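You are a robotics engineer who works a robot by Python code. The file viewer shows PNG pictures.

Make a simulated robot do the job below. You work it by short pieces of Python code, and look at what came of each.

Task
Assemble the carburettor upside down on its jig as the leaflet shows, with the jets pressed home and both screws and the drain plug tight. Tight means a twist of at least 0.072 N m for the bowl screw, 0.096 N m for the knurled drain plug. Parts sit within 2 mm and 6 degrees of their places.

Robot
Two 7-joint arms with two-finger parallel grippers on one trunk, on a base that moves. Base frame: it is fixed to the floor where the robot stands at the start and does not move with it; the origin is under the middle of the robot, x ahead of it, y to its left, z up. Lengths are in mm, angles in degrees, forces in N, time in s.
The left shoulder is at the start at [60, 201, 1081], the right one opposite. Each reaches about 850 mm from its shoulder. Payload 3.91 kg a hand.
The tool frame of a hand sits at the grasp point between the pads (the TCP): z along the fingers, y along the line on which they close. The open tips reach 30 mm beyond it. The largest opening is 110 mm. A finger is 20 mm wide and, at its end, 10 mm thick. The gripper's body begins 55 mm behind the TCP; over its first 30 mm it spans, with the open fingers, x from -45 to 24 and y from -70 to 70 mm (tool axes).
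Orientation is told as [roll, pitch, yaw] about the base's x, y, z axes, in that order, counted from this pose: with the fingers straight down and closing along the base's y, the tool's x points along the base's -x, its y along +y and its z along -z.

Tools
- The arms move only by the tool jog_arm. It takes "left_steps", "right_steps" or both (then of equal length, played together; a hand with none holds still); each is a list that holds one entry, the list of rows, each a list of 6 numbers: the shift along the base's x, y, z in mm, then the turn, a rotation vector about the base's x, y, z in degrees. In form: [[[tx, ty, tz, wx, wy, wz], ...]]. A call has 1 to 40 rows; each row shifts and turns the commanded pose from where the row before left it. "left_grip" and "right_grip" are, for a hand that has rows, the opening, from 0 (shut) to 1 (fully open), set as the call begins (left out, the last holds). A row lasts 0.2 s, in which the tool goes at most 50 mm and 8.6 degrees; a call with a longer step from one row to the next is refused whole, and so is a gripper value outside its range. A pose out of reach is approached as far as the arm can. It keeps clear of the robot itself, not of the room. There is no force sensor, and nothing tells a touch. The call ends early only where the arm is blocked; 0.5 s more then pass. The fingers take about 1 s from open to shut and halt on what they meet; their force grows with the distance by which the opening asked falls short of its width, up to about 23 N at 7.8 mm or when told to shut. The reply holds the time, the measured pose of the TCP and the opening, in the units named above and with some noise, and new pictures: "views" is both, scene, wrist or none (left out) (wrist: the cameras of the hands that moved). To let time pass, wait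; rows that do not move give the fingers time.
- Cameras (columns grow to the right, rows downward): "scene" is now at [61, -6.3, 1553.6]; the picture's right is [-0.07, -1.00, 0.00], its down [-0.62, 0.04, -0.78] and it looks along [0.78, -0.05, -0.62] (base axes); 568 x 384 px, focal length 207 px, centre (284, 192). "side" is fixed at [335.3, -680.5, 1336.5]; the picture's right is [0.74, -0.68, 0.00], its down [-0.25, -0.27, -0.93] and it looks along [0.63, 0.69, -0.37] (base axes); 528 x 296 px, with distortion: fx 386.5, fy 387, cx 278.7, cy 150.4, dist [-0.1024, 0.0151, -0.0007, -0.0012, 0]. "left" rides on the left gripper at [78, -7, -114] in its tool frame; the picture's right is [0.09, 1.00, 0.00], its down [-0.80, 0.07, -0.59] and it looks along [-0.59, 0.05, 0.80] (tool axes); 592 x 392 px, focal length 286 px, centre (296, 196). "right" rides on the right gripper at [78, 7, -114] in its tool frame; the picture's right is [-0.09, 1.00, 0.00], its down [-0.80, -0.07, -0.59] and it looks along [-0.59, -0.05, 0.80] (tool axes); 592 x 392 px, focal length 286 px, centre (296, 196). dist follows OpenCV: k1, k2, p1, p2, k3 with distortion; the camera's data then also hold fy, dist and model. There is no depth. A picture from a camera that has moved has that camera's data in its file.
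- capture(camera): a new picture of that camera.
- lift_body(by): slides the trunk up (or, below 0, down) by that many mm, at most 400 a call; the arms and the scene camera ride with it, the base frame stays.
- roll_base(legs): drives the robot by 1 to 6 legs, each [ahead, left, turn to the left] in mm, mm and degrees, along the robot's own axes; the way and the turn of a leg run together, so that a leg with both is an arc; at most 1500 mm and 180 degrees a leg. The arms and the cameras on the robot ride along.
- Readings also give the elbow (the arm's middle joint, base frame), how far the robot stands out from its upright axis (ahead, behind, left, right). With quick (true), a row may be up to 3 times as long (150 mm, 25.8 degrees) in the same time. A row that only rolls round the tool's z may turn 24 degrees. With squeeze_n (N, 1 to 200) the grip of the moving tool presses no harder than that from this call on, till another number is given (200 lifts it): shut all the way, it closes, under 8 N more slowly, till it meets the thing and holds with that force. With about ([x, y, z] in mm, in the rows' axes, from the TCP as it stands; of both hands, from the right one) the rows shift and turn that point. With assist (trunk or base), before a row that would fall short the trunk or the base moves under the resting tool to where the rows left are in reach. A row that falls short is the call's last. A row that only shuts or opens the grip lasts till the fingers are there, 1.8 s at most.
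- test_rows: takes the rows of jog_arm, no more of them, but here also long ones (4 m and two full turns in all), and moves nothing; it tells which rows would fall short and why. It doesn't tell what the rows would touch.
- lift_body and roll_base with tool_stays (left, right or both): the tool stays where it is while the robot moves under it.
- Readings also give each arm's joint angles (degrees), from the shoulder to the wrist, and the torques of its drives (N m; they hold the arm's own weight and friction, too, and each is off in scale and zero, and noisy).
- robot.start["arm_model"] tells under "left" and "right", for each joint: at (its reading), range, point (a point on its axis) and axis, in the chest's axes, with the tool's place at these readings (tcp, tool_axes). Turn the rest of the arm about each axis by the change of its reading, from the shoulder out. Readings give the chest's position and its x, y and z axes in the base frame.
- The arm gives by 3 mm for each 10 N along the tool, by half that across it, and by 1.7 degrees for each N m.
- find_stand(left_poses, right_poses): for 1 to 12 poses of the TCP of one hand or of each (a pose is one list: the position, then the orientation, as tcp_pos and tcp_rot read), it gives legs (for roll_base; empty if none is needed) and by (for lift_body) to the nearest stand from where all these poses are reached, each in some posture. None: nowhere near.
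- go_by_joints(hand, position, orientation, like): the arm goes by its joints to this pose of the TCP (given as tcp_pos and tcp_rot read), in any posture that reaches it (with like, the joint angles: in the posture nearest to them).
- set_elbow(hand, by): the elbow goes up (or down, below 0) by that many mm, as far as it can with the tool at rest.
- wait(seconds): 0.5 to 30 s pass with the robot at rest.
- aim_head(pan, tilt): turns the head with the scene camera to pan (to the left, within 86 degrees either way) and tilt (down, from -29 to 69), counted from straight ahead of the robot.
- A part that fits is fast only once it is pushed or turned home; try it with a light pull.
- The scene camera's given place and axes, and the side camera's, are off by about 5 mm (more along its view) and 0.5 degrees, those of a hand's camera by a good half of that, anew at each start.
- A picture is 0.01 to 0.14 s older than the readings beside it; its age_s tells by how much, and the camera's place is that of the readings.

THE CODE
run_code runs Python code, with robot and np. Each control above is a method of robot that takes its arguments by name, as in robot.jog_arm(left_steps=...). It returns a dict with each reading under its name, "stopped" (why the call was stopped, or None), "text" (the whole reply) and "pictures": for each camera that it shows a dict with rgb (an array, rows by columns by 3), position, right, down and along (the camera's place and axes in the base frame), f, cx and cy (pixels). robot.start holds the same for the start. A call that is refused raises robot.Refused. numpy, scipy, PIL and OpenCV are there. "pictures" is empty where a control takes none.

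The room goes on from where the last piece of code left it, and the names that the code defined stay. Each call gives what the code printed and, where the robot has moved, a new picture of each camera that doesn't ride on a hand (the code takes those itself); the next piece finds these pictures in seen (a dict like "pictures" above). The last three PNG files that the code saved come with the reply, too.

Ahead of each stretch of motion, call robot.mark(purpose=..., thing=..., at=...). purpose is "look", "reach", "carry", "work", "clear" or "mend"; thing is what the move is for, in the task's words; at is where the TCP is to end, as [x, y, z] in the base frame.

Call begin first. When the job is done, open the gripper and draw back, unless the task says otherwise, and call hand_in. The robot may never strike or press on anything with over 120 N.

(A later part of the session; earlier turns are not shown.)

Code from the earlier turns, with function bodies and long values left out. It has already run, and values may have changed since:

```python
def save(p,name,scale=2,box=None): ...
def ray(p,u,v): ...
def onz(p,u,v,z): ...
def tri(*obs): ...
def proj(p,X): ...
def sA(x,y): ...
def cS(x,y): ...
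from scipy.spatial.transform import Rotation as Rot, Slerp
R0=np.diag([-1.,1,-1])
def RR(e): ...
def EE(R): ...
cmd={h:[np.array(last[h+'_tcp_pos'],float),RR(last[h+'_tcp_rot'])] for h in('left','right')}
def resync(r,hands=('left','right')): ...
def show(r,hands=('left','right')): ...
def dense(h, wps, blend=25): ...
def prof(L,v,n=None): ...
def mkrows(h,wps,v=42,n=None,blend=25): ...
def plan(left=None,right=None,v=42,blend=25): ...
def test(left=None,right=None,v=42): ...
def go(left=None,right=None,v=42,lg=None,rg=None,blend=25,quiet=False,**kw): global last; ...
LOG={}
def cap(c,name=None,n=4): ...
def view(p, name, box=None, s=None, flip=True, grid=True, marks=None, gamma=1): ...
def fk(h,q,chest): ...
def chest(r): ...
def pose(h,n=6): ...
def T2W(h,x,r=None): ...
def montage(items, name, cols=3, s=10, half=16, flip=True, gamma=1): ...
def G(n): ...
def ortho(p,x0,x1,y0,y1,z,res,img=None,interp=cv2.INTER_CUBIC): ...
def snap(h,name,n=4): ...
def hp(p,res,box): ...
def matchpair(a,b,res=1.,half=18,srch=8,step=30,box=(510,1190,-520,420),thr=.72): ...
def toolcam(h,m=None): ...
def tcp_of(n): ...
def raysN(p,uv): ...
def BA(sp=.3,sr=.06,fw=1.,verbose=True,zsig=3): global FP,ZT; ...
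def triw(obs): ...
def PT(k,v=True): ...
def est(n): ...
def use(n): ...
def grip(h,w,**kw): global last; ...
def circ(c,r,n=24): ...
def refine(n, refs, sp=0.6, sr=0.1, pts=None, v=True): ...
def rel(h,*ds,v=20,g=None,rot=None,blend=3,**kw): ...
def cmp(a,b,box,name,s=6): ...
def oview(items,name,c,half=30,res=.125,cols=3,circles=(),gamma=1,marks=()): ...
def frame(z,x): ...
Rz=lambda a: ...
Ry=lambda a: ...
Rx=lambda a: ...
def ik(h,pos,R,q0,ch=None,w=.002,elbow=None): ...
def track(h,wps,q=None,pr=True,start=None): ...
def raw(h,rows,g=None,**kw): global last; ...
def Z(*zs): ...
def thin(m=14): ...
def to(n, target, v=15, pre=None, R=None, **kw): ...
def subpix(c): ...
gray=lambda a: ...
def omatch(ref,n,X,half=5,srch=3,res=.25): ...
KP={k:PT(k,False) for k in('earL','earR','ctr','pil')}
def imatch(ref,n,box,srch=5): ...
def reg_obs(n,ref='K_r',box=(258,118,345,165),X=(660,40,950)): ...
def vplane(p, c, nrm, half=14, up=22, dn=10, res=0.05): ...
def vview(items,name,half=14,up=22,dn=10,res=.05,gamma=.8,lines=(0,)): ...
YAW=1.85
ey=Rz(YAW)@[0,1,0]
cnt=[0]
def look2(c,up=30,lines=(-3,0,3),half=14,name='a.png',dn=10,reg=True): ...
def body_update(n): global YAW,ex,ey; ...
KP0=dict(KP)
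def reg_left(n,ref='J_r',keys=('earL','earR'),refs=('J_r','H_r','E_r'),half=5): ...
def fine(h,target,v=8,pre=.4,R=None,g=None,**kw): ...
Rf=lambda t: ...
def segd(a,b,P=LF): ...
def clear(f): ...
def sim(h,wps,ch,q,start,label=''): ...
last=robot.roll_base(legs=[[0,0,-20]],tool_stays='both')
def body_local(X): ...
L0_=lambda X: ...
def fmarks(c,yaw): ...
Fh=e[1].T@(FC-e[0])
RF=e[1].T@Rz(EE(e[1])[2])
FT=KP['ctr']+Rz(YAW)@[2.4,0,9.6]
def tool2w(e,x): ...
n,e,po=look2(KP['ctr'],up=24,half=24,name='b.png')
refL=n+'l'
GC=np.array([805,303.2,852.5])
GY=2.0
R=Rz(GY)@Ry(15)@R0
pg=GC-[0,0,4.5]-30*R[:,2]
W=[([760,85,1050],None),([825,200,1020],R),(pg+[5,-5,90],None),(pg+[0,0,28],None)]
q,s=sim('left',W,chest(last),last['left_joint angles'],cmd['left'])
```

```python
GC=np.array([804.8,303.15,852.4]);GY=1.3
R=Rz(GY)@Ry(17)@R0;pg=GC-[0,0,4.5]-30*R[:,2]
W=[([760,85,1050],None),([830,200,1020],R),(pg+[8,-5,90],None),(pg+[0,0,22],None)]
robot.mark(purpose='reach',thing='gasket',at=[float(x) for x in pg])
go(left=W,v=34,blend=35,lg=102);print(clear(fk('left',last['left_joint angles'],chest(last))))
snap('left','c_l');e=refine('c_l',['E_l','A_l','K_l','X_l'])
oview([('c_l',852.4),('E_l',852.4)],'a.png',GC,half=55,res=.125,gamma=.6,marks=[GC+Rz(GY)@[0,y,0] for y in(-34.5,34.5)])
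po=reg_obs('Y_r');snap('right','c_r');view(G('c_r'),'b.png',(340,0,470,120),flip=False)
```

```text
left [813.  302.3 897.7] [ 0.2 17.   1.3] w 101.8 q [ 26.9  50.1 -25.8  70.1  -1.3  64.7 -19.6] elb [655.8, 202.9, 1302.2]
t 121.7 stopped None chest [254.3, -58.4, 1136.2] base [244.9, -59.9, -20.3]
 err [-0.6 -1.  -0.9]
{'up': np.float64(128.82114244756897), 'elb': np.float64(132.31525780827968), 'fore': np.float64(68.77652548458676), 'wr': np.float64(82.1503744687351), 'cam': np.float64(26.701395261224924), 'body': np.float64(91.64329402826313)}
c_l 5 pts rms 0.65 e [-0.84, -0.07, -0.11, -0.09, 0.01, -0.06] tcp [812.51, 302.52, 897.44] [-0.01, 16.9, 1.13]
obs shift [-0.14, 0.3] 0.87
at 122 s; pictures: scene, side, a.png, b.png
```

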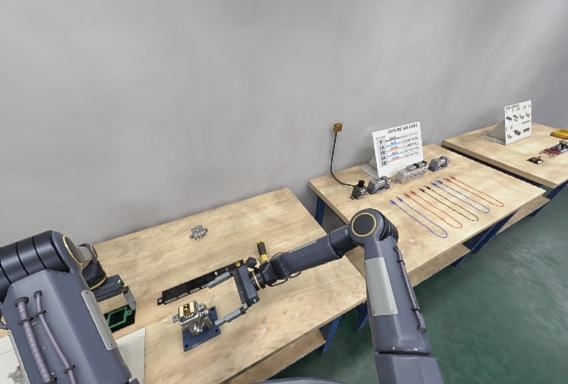

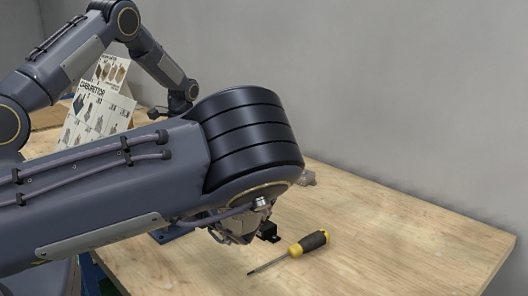

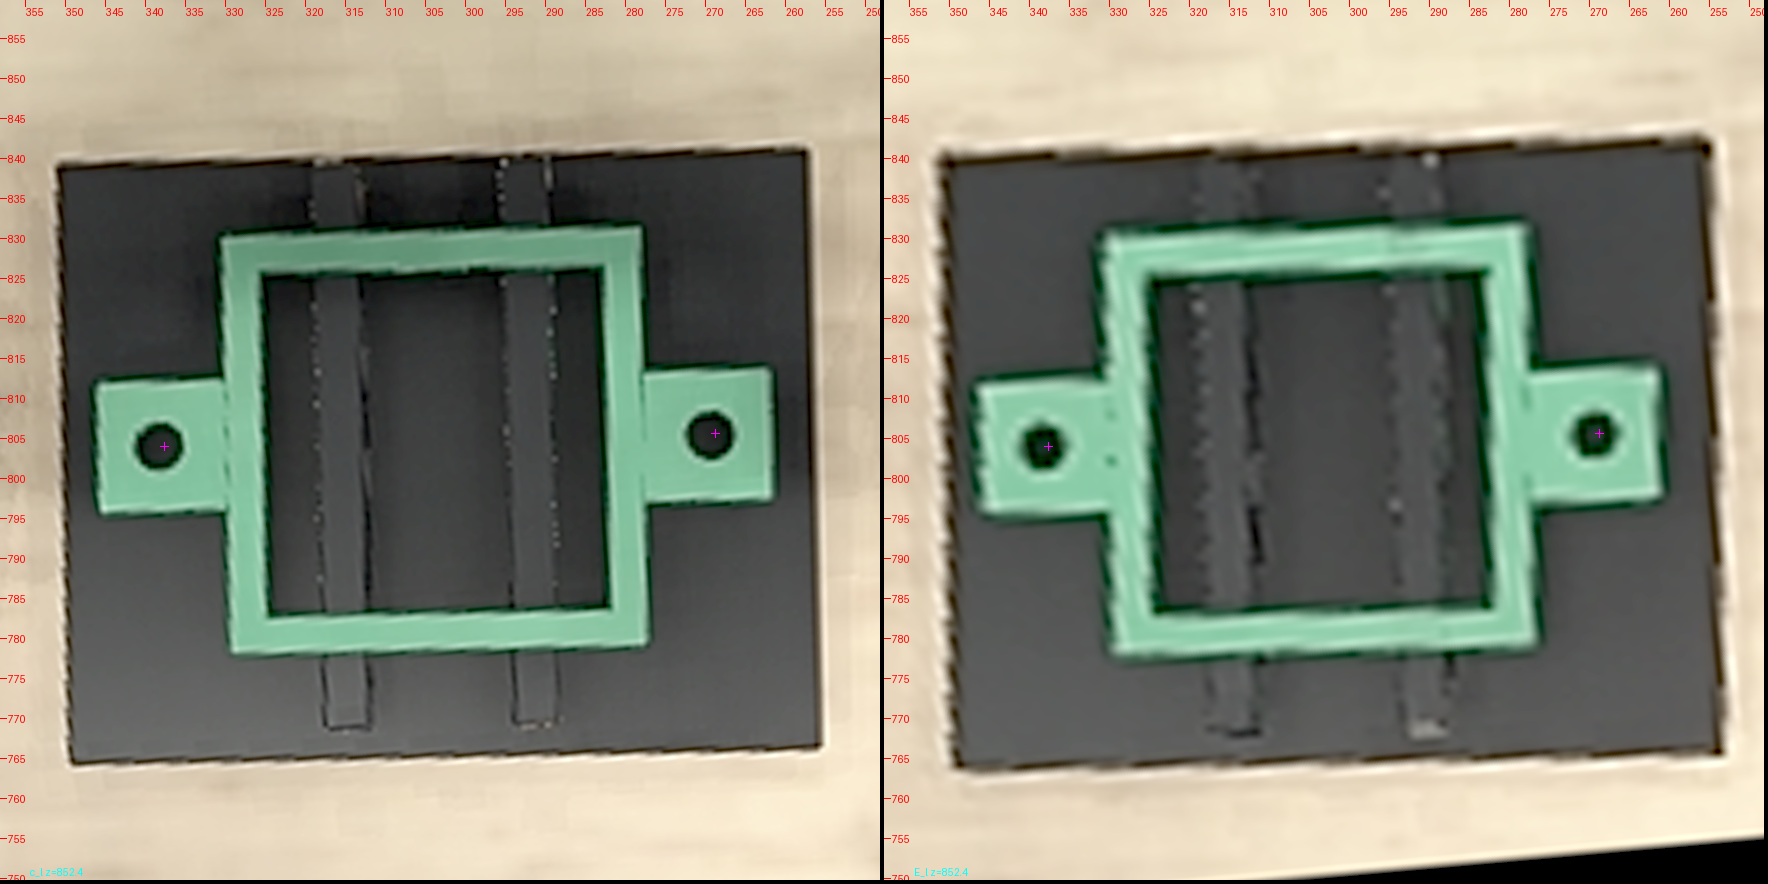

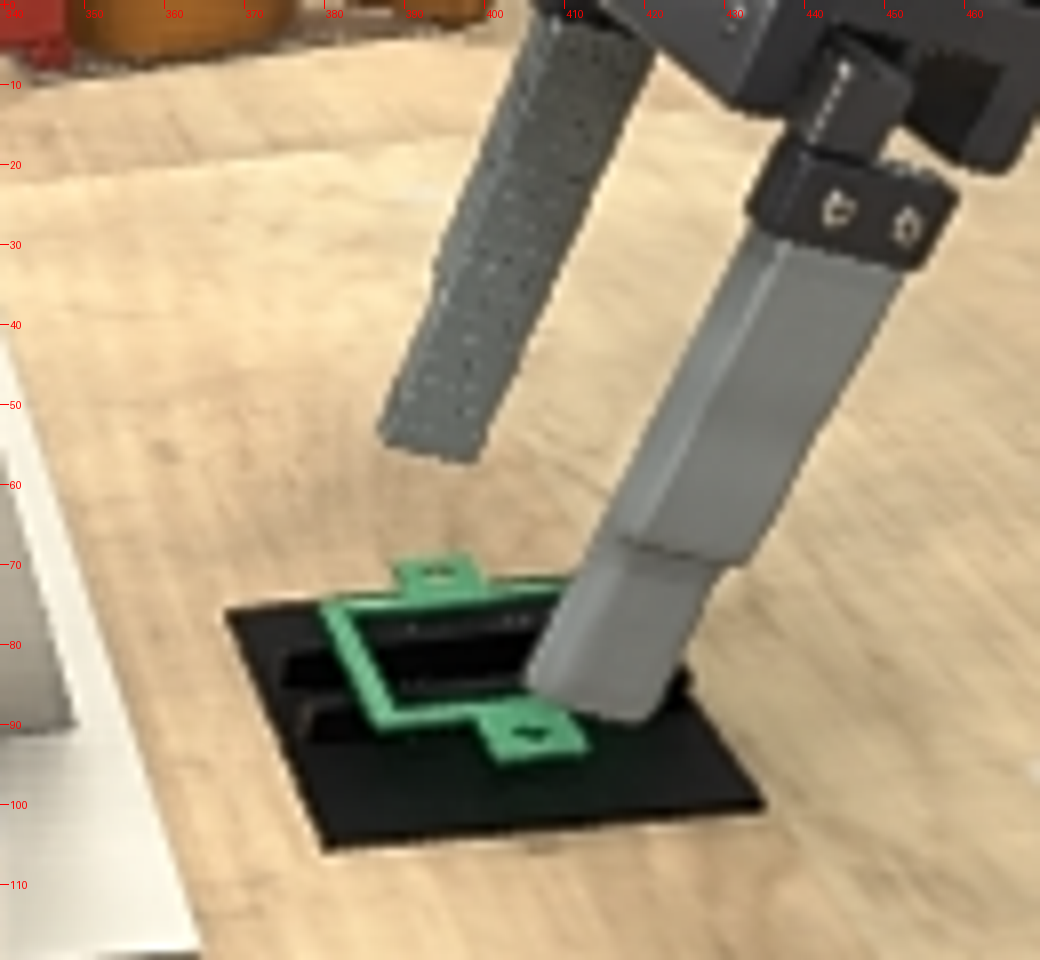

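```python
GC=np.array([804.8,303.8,852.4]);GY=1.2
pg=GC-[0,0,3.0]-30*R[:,2]
to('c_l',pg,pre=.4,v=7,g=94)
snap('left','d_l');e=refine('d_l',['E_l','c_l','K_l'],pts=[(GC+Rz(GY)@[0,y,0],omatch('c_l','d_l',GC+Rz(GY)@[0,y,0],half=5)[0]) for y in(-34.5,34.5)])
print('tip centre',tool2w(e,[0,0,30])-GC)
snap('right','d_r');view(G('d_r'),'b.png',(360,50,440,115),flip=False);view(G('d_l'),'a.png',(190,105,400,215))
```

```text
delta [1.06, 1.48, -19.35]
left [814.8 303.7 879.7] [ 0.1 17.1  1.3] w 93.6 q [ 28.1  52.6 -25.4  68.8  -0.9  63.5 -19.9] elb [662.7, 202.7, 1285.6]
t 122.9 stopped None chest [254.4, -58.3, 1136.2] base [244.9, -59.9, -20.3]
 err [ 0.2 -1.1  0.5]
d_l 6 pts rms 0.57 e [-0.16, -0.19, -0.9, -0.11, 0.02, 0.03] tcp [814.15, 304.5, 878.65] [-0.01, 17.18, 1.13]
tip centre [ 0.5  0.5 -2.4]
at 123 s; pictures: scene, side, b.png, a.png
```

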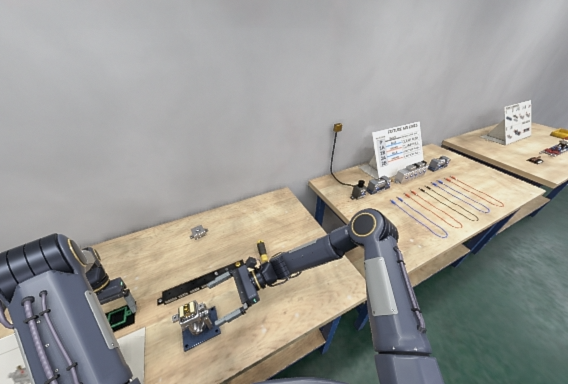

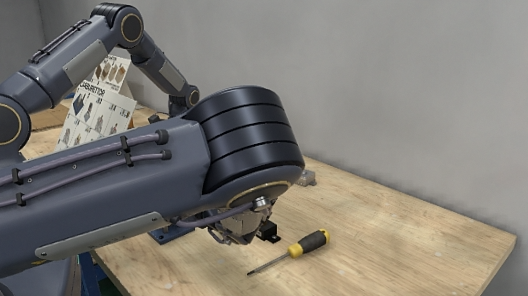

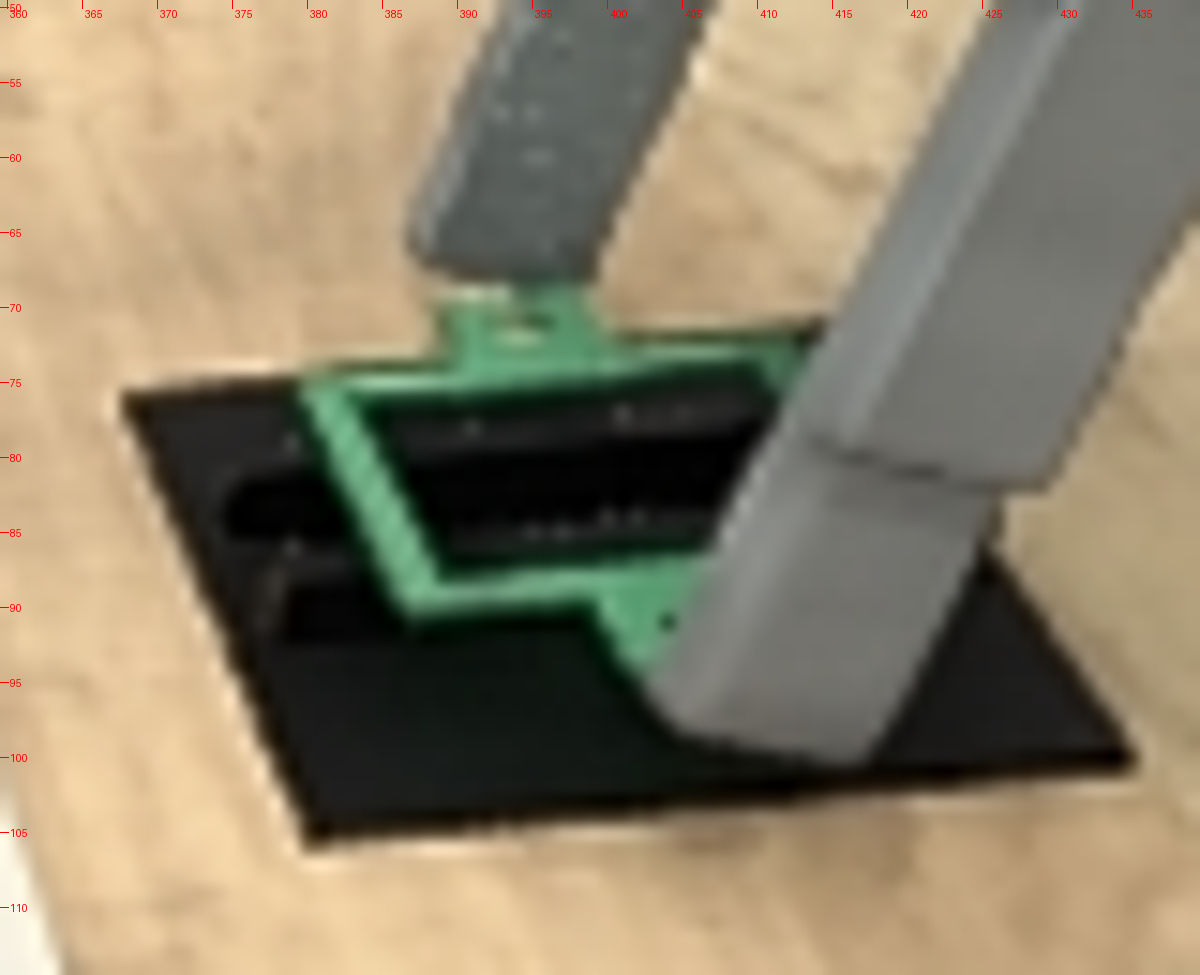

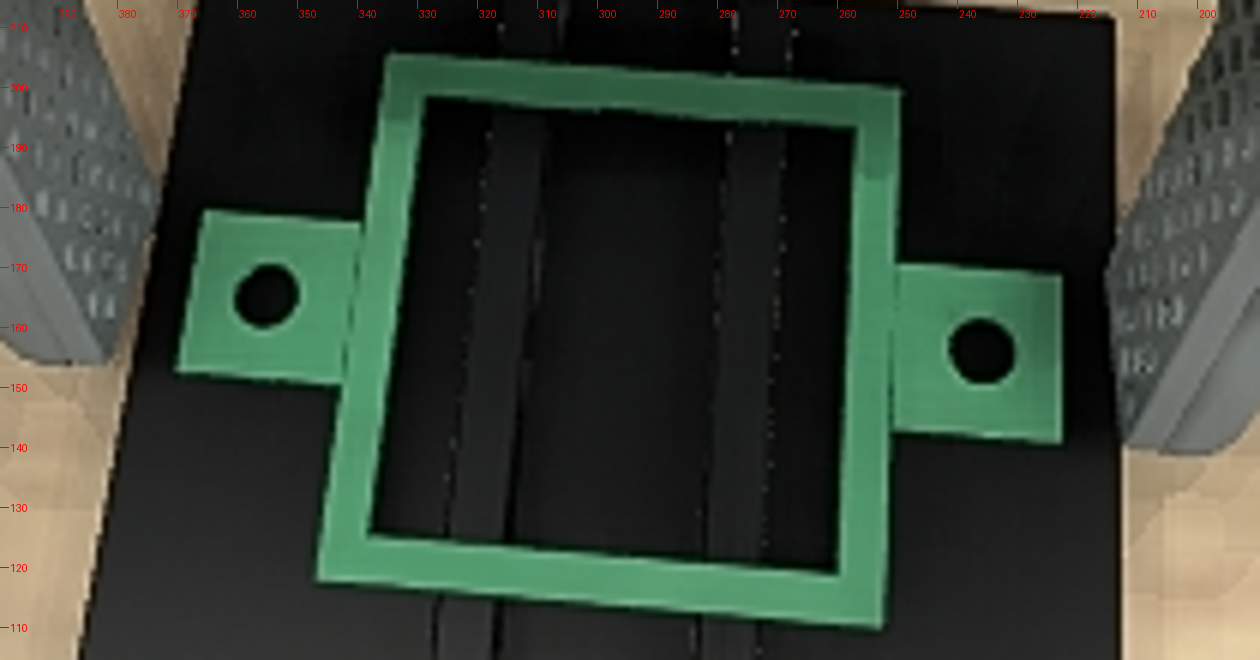

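```python
refine('d_r',['A_l','E_l','K_r','A_r'])
mk=[tool2w(e,[x,y,30]) for x in(-10,0,10) for y in(47,)]+[GC+Rz(GY)@[x,y,0] for x in(-8,8) for y in(-42.2,42.2)]+[GC+Rz(GY)@[x,y,0] for x in(-26,) for y in(-26,26)]+[GC+Rz(GY)@[0,34.5,0]]
view(G('d_r'),'b.png',(375,55,420,100),flip=False,marks=mk,gamma=.7)
```

```text
d_r 145 pts rms 0.39 e [0.26, 0.98, 0.6, 0.0, -0.02, -0.04] tcp [659.18, -32.25, 962.41] [-2.8, 79.91, -91.38]
at 123 s; pictures: b.png
```

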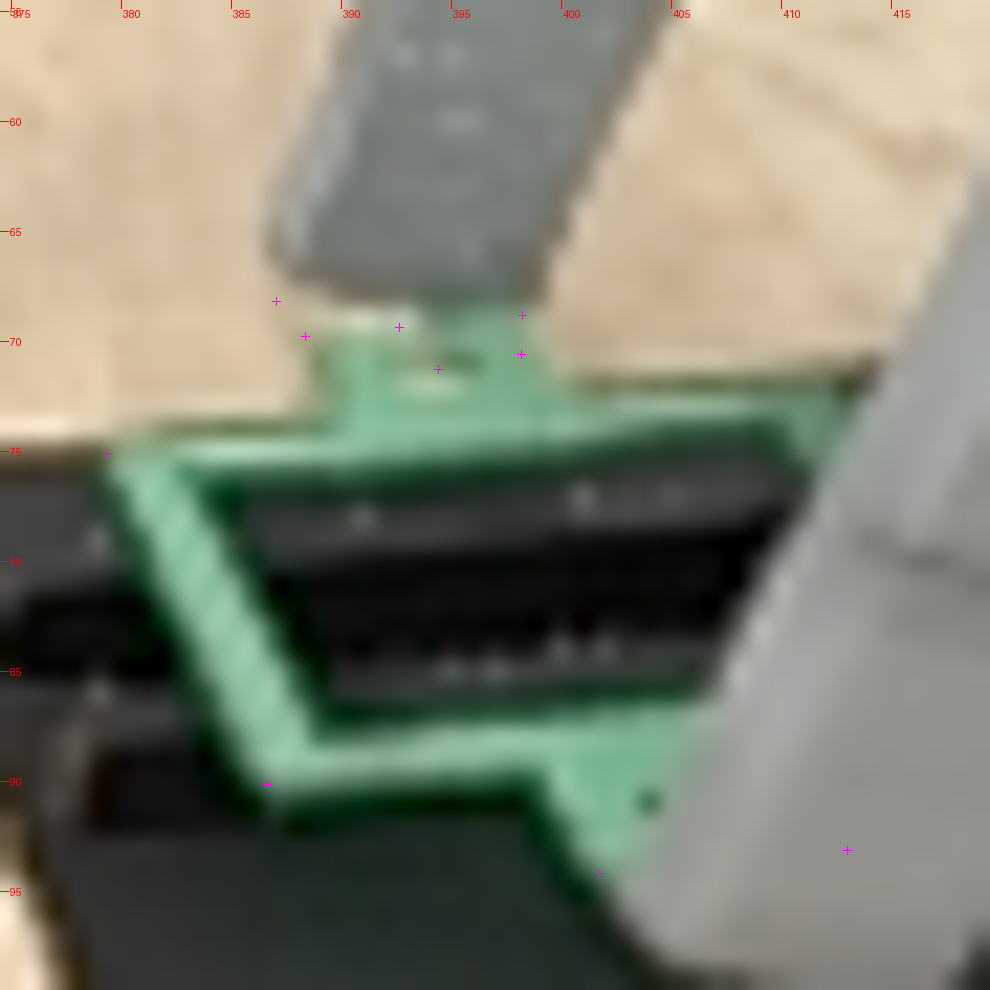

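```python
raw('left',[[0,-.3,-1.6,0,0,0]]+Z(0,0,0,0),g=0,squeeze_n=9)
snap('left','e_l');e=refine('e_l',['E_l','c_l','K_l','d_l'])
gp=[onz(G('e_l'),*omatch('c_l','e_l',GC+Rz(GY)@[0,y,0],half=5)[0],GC[2]) for y in(34.5,-34.5)];print(gp)
d=gp[0]-gp[1];gy=np.degrees(np.arctan2(-d[0],d[1]));Gh=e[1].T@((gp[0]+gp[1])/2-e[0]);RG=e[1].T@Rz(gy);print(Gh,gy,tool2w(e,[0,0,30])-GC)
robot.mark(purpose='carry',thing='gasket',at=[669,61,998])
rel('left',[1,0,25],v=10)
snap('left','f_l');cmp('e_l','f_l',(190,105,400,215),'a.png')
```

```text
left [814.5 303.  878.5] [ 0.5 17.1  1.3] w 83.6 q [ 28.   52.8 -25.5  68.9  -1.1  63.2 -19.6] elb [663.5, 205.8, 1286.3]
t 124.1 stopped None chest [254.3, -58.4, 1136.2] base [244.9, -59.9, -20.3]
e_l 6 pts rms 0.44 e [0.64, -0.58, 0.16, -0.05, -0.04, 0.03] tcp [813.82, 304.23, 877.48] [0.36, 17.01, 1.24]
[array([804.1, 338.8, 852.4]), array([805.4, 269.6, 852.4])]
[ 1.3 -0.  26.6] 1.0805183412036152 [ 0.2  0.4 -3.6]
left [816.2 303.5 901.9] [ 0.5 17.2  1.3] w 83.5 q [ 26.7  50.  -25.9  69.4  -1.7  65.7 -19.4] elb [659.9, 201.8, 1302.0]
t 125.5 stopped None chest [254.4, -58.3, 1136.2] base [244.9, -59.9, -20.3]
 err [ 0.6 -1.  -0.7]
at 125 s; pictures: scene, side, a.png
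```

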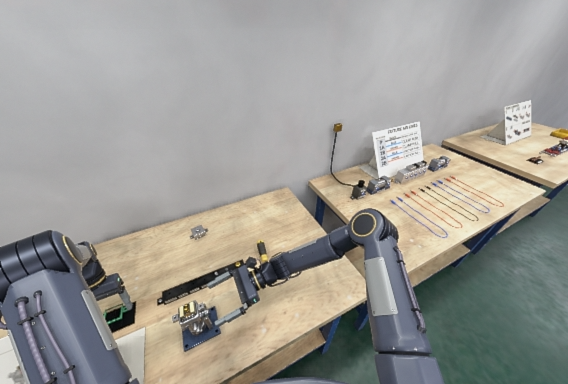

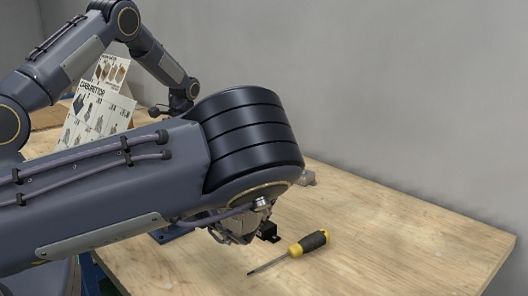

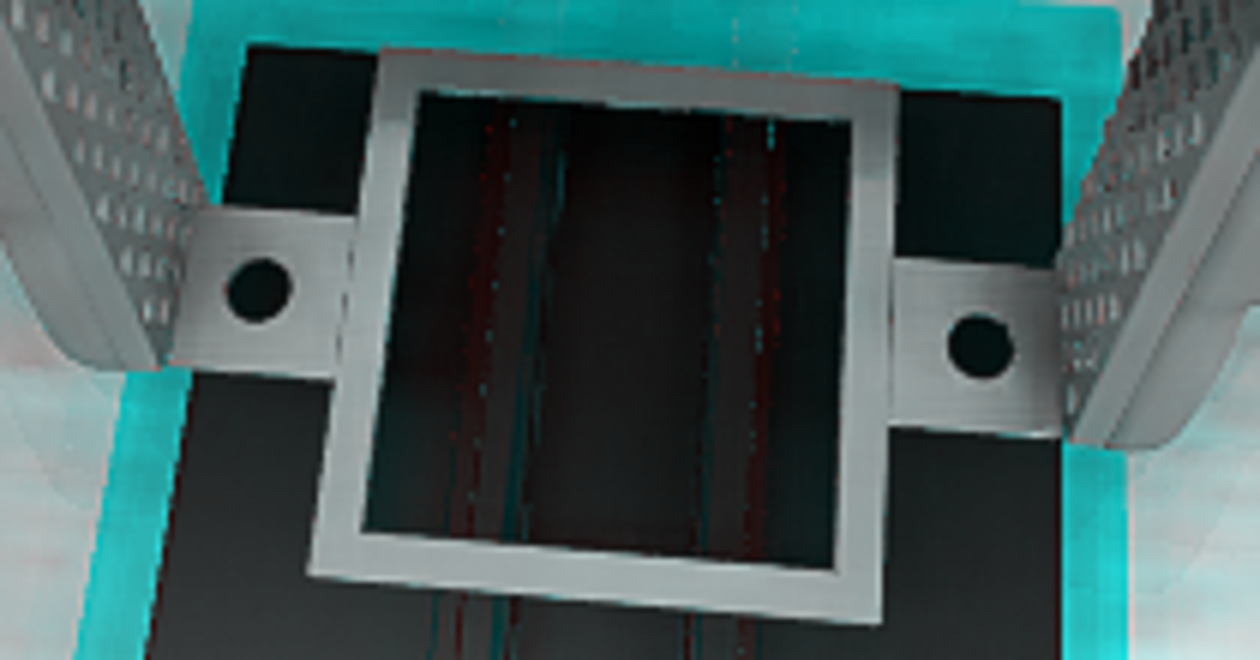

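```python
Rp=Rz(YAW)@RG.T;GT=np.r_[KP['ctr'][:2],971.7];Pp=GT-Rp@Gh;print(Pp,EE(Rp))
e_=est('e_l');Rc_=Rot.from_matrix(Rp@e_[1].T).as_matrix()@cmd['left'][1]
W=[(cmd['left'][0]+[8,-5,70],None),([830,190,1030],None),([770,85,1055],Rc_),(Pp+[0.3,0.3,56],None),(Pp+[0.3,0.3,30],None)]
sim('left',W,chest(last),last['left_joint angles'],cmd['left'])
go(left=W,v=32,blend=30,quiet=True)
rel('left',[0,0,-6],v=4)
n,e,po=look2(KP['ctr']-ey*21,up=36,dn=8,half=30,lines=(-21,21),reg=False)
e=refine(n+'l',('J_r','H_r','E_r'));print('gasket',body_local(tool2w(e,Gh)),Rot.from_matrix(Rz(-YAW)@e[1]@RG).as_rotvec(degrees=True))
view(G(n+'l'),'b.png',(190,95,400,215));view(po,'a.png',(245,20,355,130),flip=False)
```

```text
[669.   60.7 996.8] [ 0.4 17.   1.5]
 q [-13.4  21.8 -24.6 112.   -8.   61.6  18.5] err 0.0 elb [ 521.3  144.3 1440.7] {'up': 129, 'elb': 133, 'fore': 71, 'wr': 85, 'cam': 30, 'body': 78} q7rng -20.0 19.0
left [ 670.2   59.5 1021. ] [ 0.  17.3  1.8] w 83.5 q [-13.6  22.8 -25.5 112.   -7.3  60.8  17.8] elb [523.5, 139.2, 1442.3]
t 129.8 stopped None chest [252.1, -58.6, 1138.4] base [244.9, -59.9, -20.3]
 err [ 0.9 -1.5  0.2]
obs shift [0.04, 0.12] 0.91
v26l 35 pts rms 0.39 e [0.16, 0.69, -0.56, -0.0, -0.01, 0.05] tcp [669.02, 59.88, 1021.21] [0.04, 17.29, 1.71]
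gasket [-0.1 -1.  23.9] [-0.3  0.3  0.3]
at 130 s; pictures: scene, side, b.png, a.png
```

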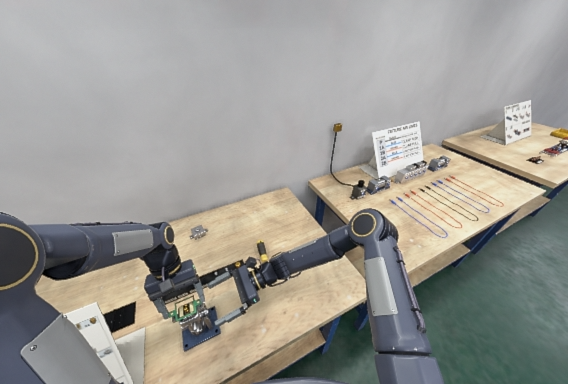

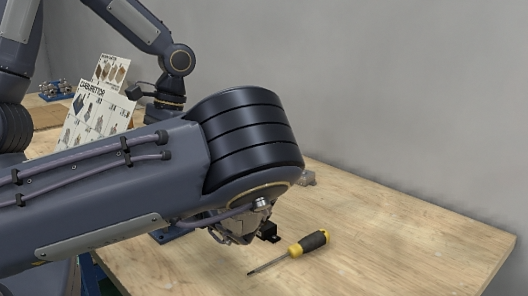

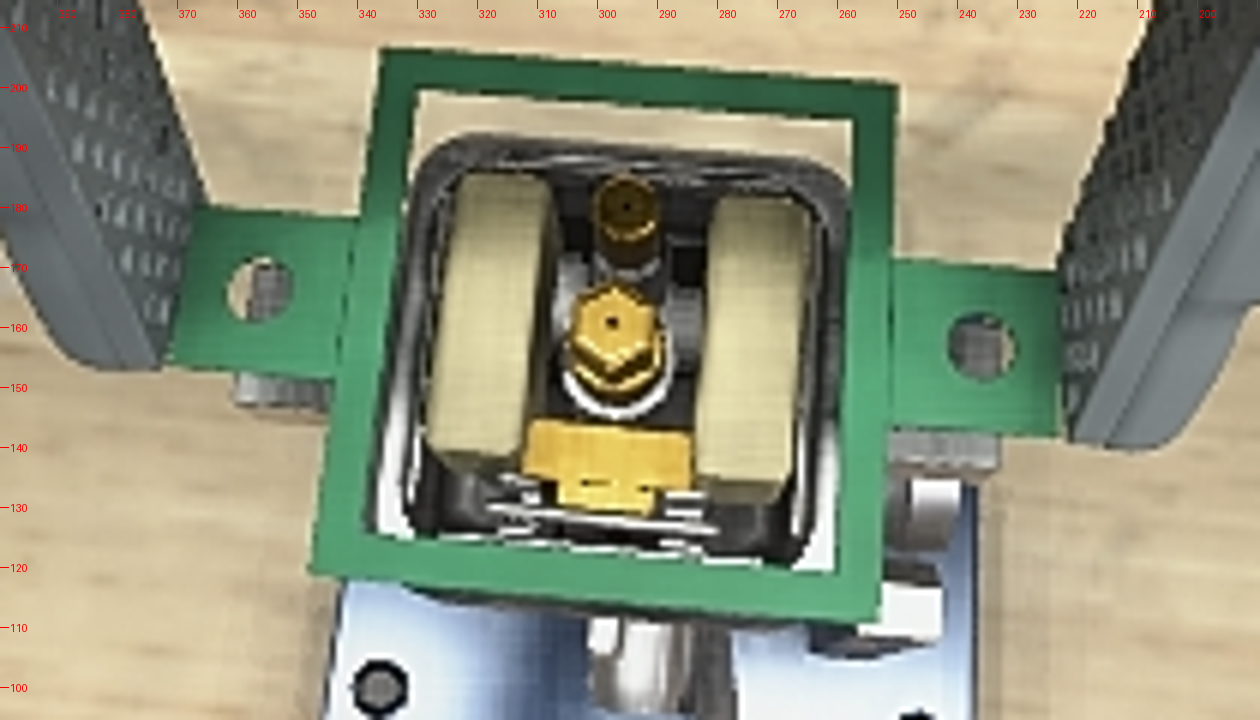

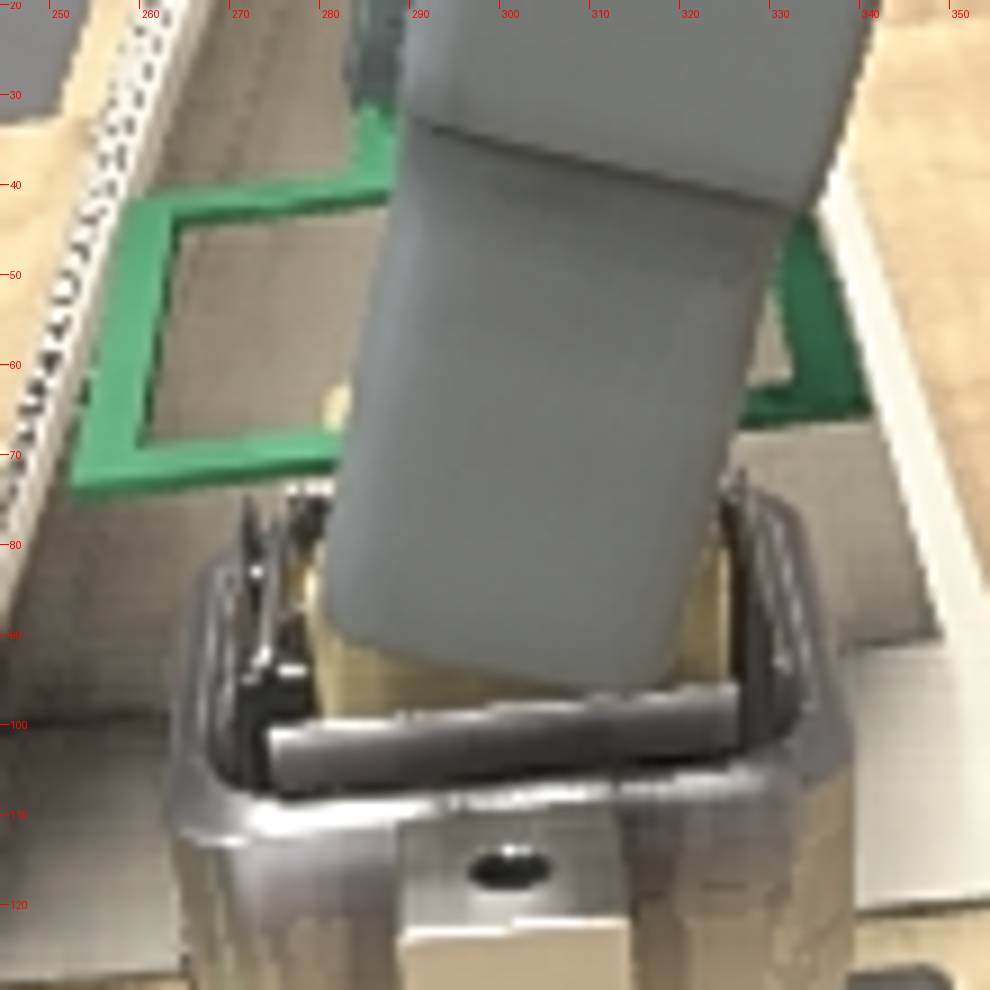

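```python
def darkspot(n,uv,r=2):
    g=gray(LOG[n]['rgb']);u,v=int(round(uv[0])),int(round(uv[1]));w=g[v-r:v+r+1,u-r:u+r+1];j,i=np.unravel_index(w.argmin(),w.shape);u+=i-r;v+=j-r
    w=g[v-1:v+2,u-1:u+2];w=np.clip(np.median(g[v-2:v+3,u-2:u+3])-w,0,None);return np.array([u+(w.sum(0)@[-1,0,1])/w.sum(),v+(w.sum(1)@[-1,0,1])/w.sum()])
reg_left('v25l');reg_left('v19l')
for k,z,c in(('mainT',991.3,'ctr'),('pilT',985.1,'pil')):
    X=np.r_[KP[c][:2],z];print(k,[np.round(onz(G(m),*darkspot(m,proj(G(m),X)),z)-X,2).tolist() for m in('v25l','v19l')]);KP0[k]=np.r_[KP0[c][:2],z];KP[k]=X
def reg_jets(n):
    refine(n,('J_r','H_r','E_r'),v=False)
    return refine(n,('J_r','H_r','E_r'),pts=[(KP[k],darkspot(n,proj(G(n),KP[k]))) for k in('mainT','pilT')])
def gask(n,po):
    e=reg_jets(n+'l');print('gasket',body_local(tool2w(e,Gh)),Rot.from_matrix(Rz(-YAW)@e[1]@RG).as_rotvec(degrees=True))
    mk=[tool2w(e,Gh+RG@[x*s,y*s,0]) for x in(-1,1) for y in(-1,1) for s in(21.3,26.3)]
    view(po,'a.png',(245,30,355,130),flip=False,marks=mk);view(G(n+'l'),'b.png',(210,100,380,215),marks=mk+[KP['mainT'],KP['pilT']]+[KP['ctr']+Rz(YAW)@[x,y,2.75] for x,y in((-21,-17),(-21,17),(21,-17),(21,17),(-17,21),(17,21),(-17,-21),(17,-21))]);return e
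e=gask(n,po)
```

```text
earL [342.64, 137.41] 0.85 earR [246.3, 129.71] 0.85 v25l 58 pts rms 0.52 e [-0.86, 0.81, -0.58, -0.14, -0.05, -0.07] tcp [667.13, 61.41, 1044.3] [0.23, 7.91, 1.25]
earL [341.43, 156.01] 0.95 earR [247.12, 148.07] 0.95 v19l 53 pts rms 0.66 e [-0.83, 0.97, -1.44, -0.18, 0.06, -0.07] tcp [644.12, 60.42, 1040.11] [-0.19, -0.28, 1.48]
mainT [[0.05, 0.04, 0.0], [0.27, -0.08, 0.0]]
pilT [[0.14, -0.07, 0.0], [0.17, 0.16, 0.0]]
v26l 37 pts rms 0.55 e [-0.58, 1.49, -0.59, -0.11, -0.14, 0.05] tcp [668.58, 60.42, 1021.25] [-0.08, 17.17, 1.67]
gasket [-0.5 -0.5 23.9] [-0.4  0.2  0.3]
at 130 s; pictures: a.png, b.png
```

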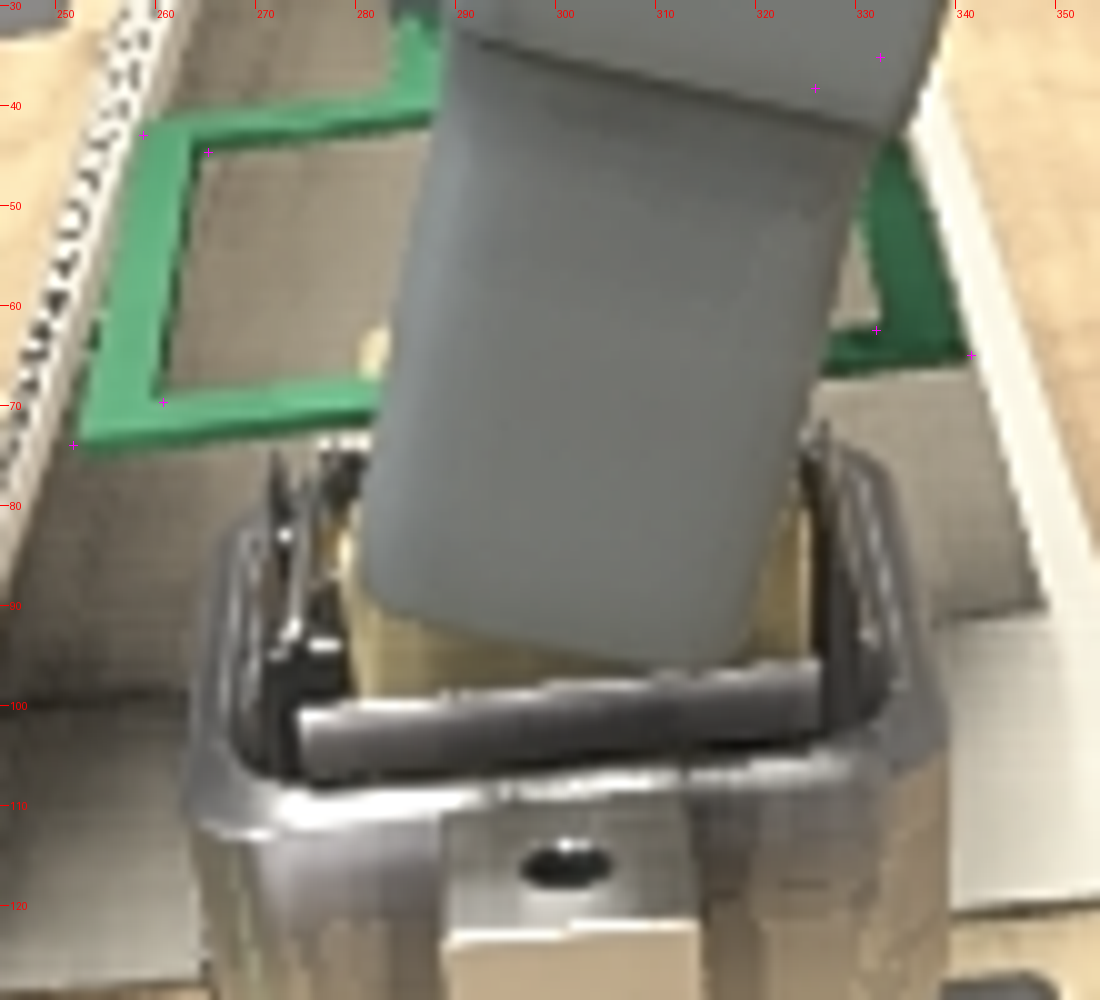

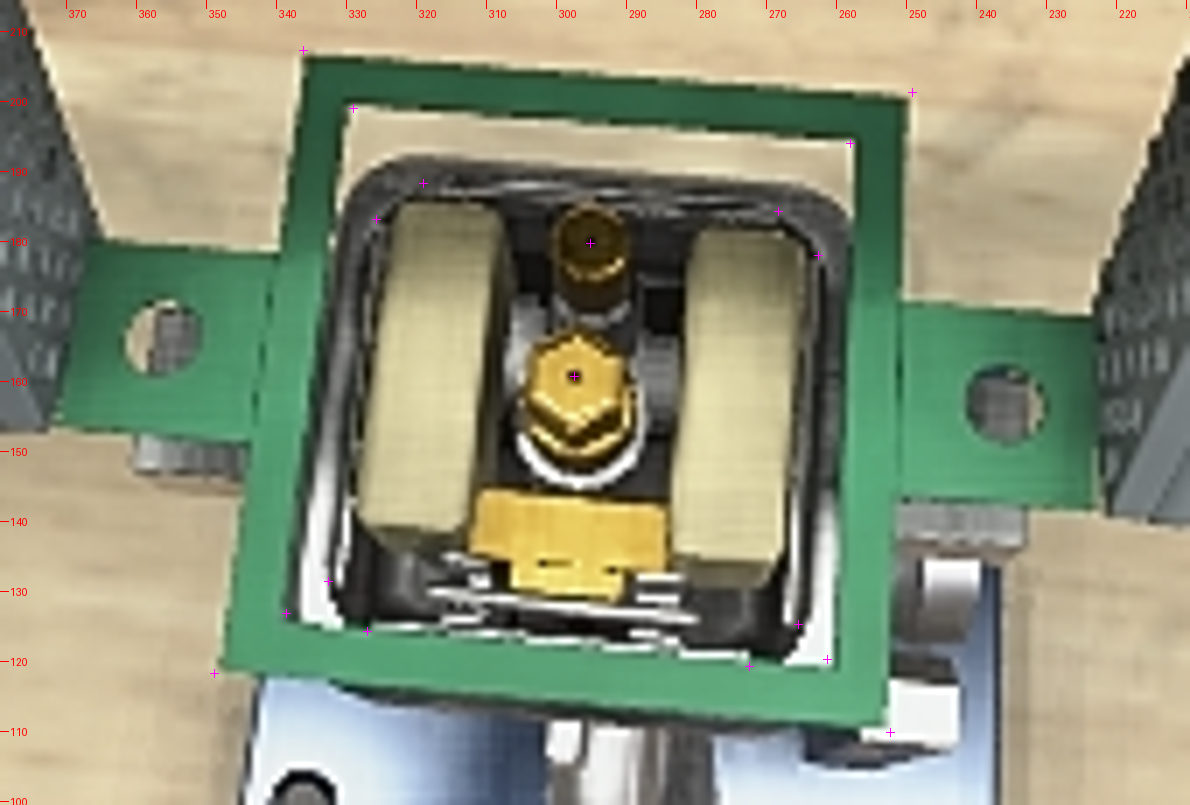

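```python
rel('left',[0.4,0.35,-6],[0,0,-12.3],v=5,rot=[.3,-.15,-.3])
cnt[0]+=1;n=f'v{cnt[0]}';snap('left',n+'l');snap('right',n+'r');po=reg_obs(n+'r',box=(258,138,345,165));e=gask(n,po)
```

```text
left [ 668.7   59.4 1003.2] [ 0.2 16.8  1.3] w 83.5 q [-12.6  25.1 -25.3 113.2  -7.3  56.9  17.1] elb [535.3, 130.5, 1435.5]
t 131.2 stopped None chest [252.2, -58.6, 1138.4] base [244.9, -59.9, -20.3]
 err [-1.  -2.   0.7]
obs shift [0.05, 0.11] 0.95
v27l 47 pts rms 0.48 e [-1.3, -0.14, -0.48, -0.11, -0.07, -0.0] tcp [668.26, 60.39, 1002.39] [0.19, 16.62, 1.29]
gasket [-0.6 -0.4  5. ] [-0.2 -0.4 -0.1]
at 131 s; pictures: scene, side, a.png, b.png
```

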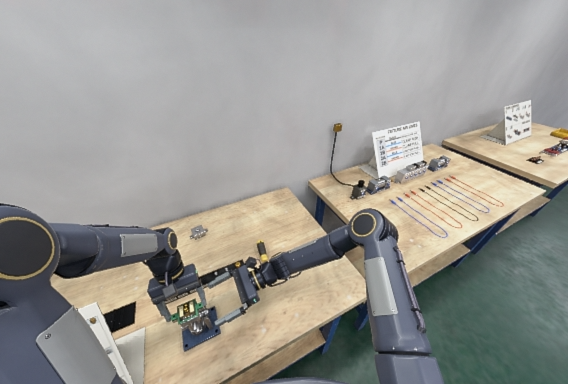

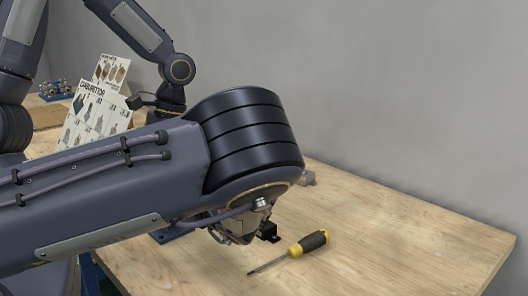

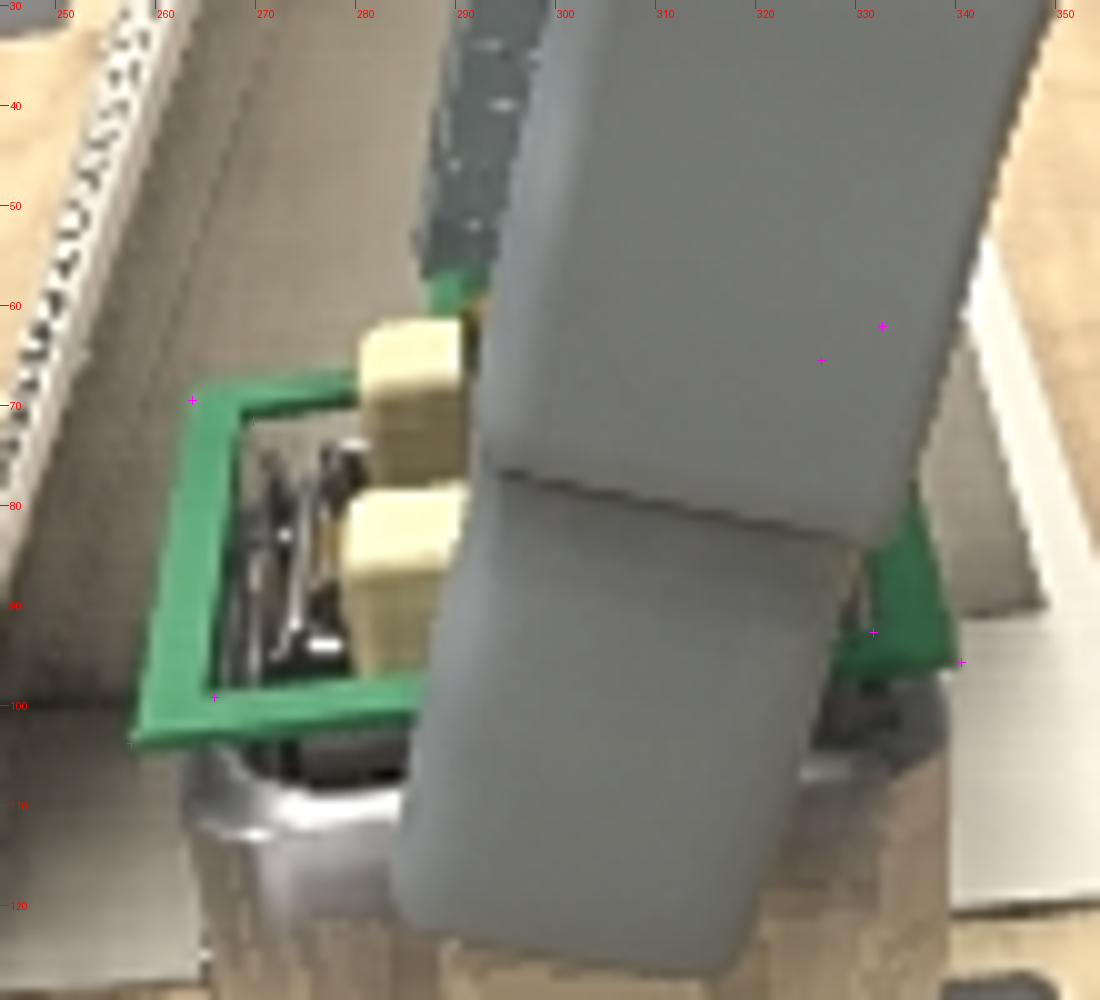

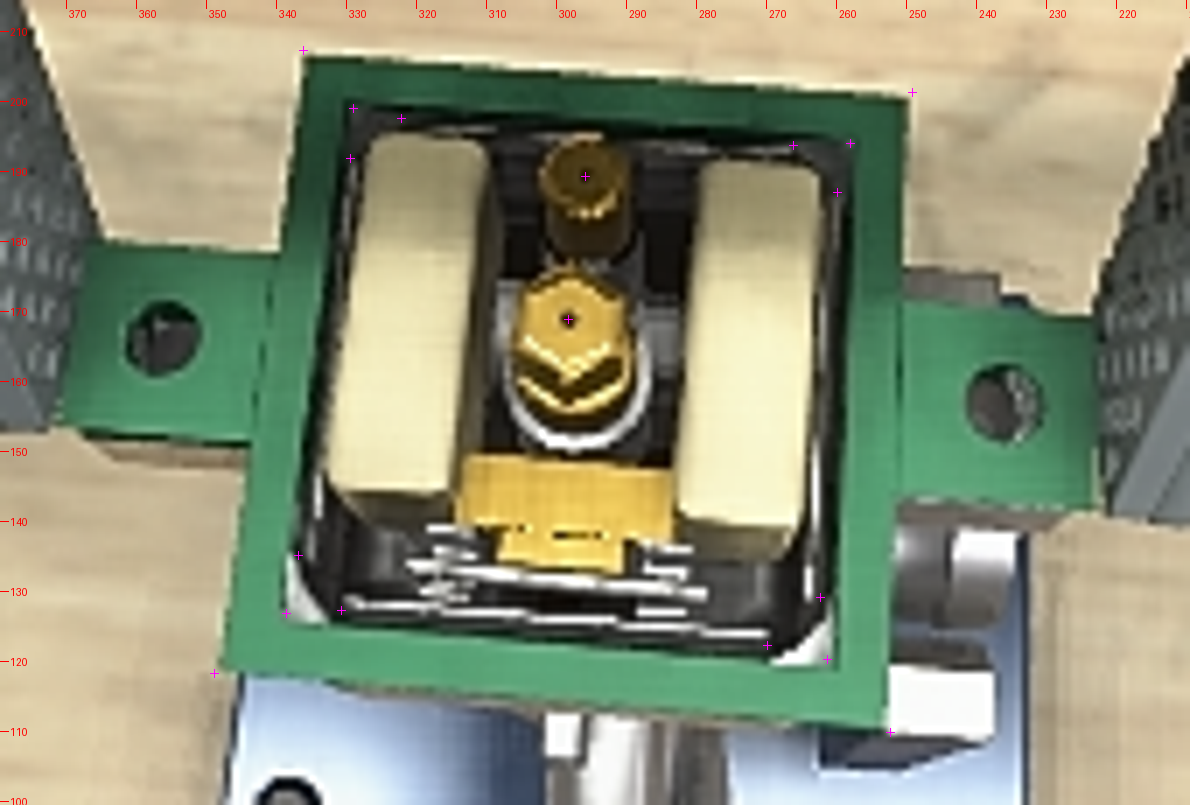

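```python
rel('left',[0.6,0.45,-0.3],[0,0,-3.0],v=1.2)
cnt[0]+=1;n=f'v{cnt[0]}';snap('left',n+'l');snap('right',n+'r');po=reg_obs(n+'r',box=(258,138,345,165));e=gask(n,po);print(last['left_joint torques'])
```

```text
left [ 670.2   60.8 1001.1] [ 0.  16.8  1.2] w 83.5 q [-12.2  25.3 -25.2 113.1  -7.   56.5  16.6] elb [535.9, 132.5, 1434.8]
t 132.3 stopped None chest [251.8, -58.6, 1138.5] base [244.9, -59.9, -20.3]
 err [-0.1 -1.   1.9]
obs shift [0.38, 0.1] 0.9
v28l 46 pts rms 0.54 e [-0.78, 0.64, -1.66, -0.13, -0.17, 0.04] tcp [668.77, 60.81, 1000.69] [-0.15, 16.59, 1.16]
gasket [-0.  -0.1  3.3] [-0.5 -0.4 -0.2]
[-3.02, -5.21, 0.4, -4.79, -0.1, 0.08, 0.21]
at 132 s; pictures: scene, side, a.png, b.png
```

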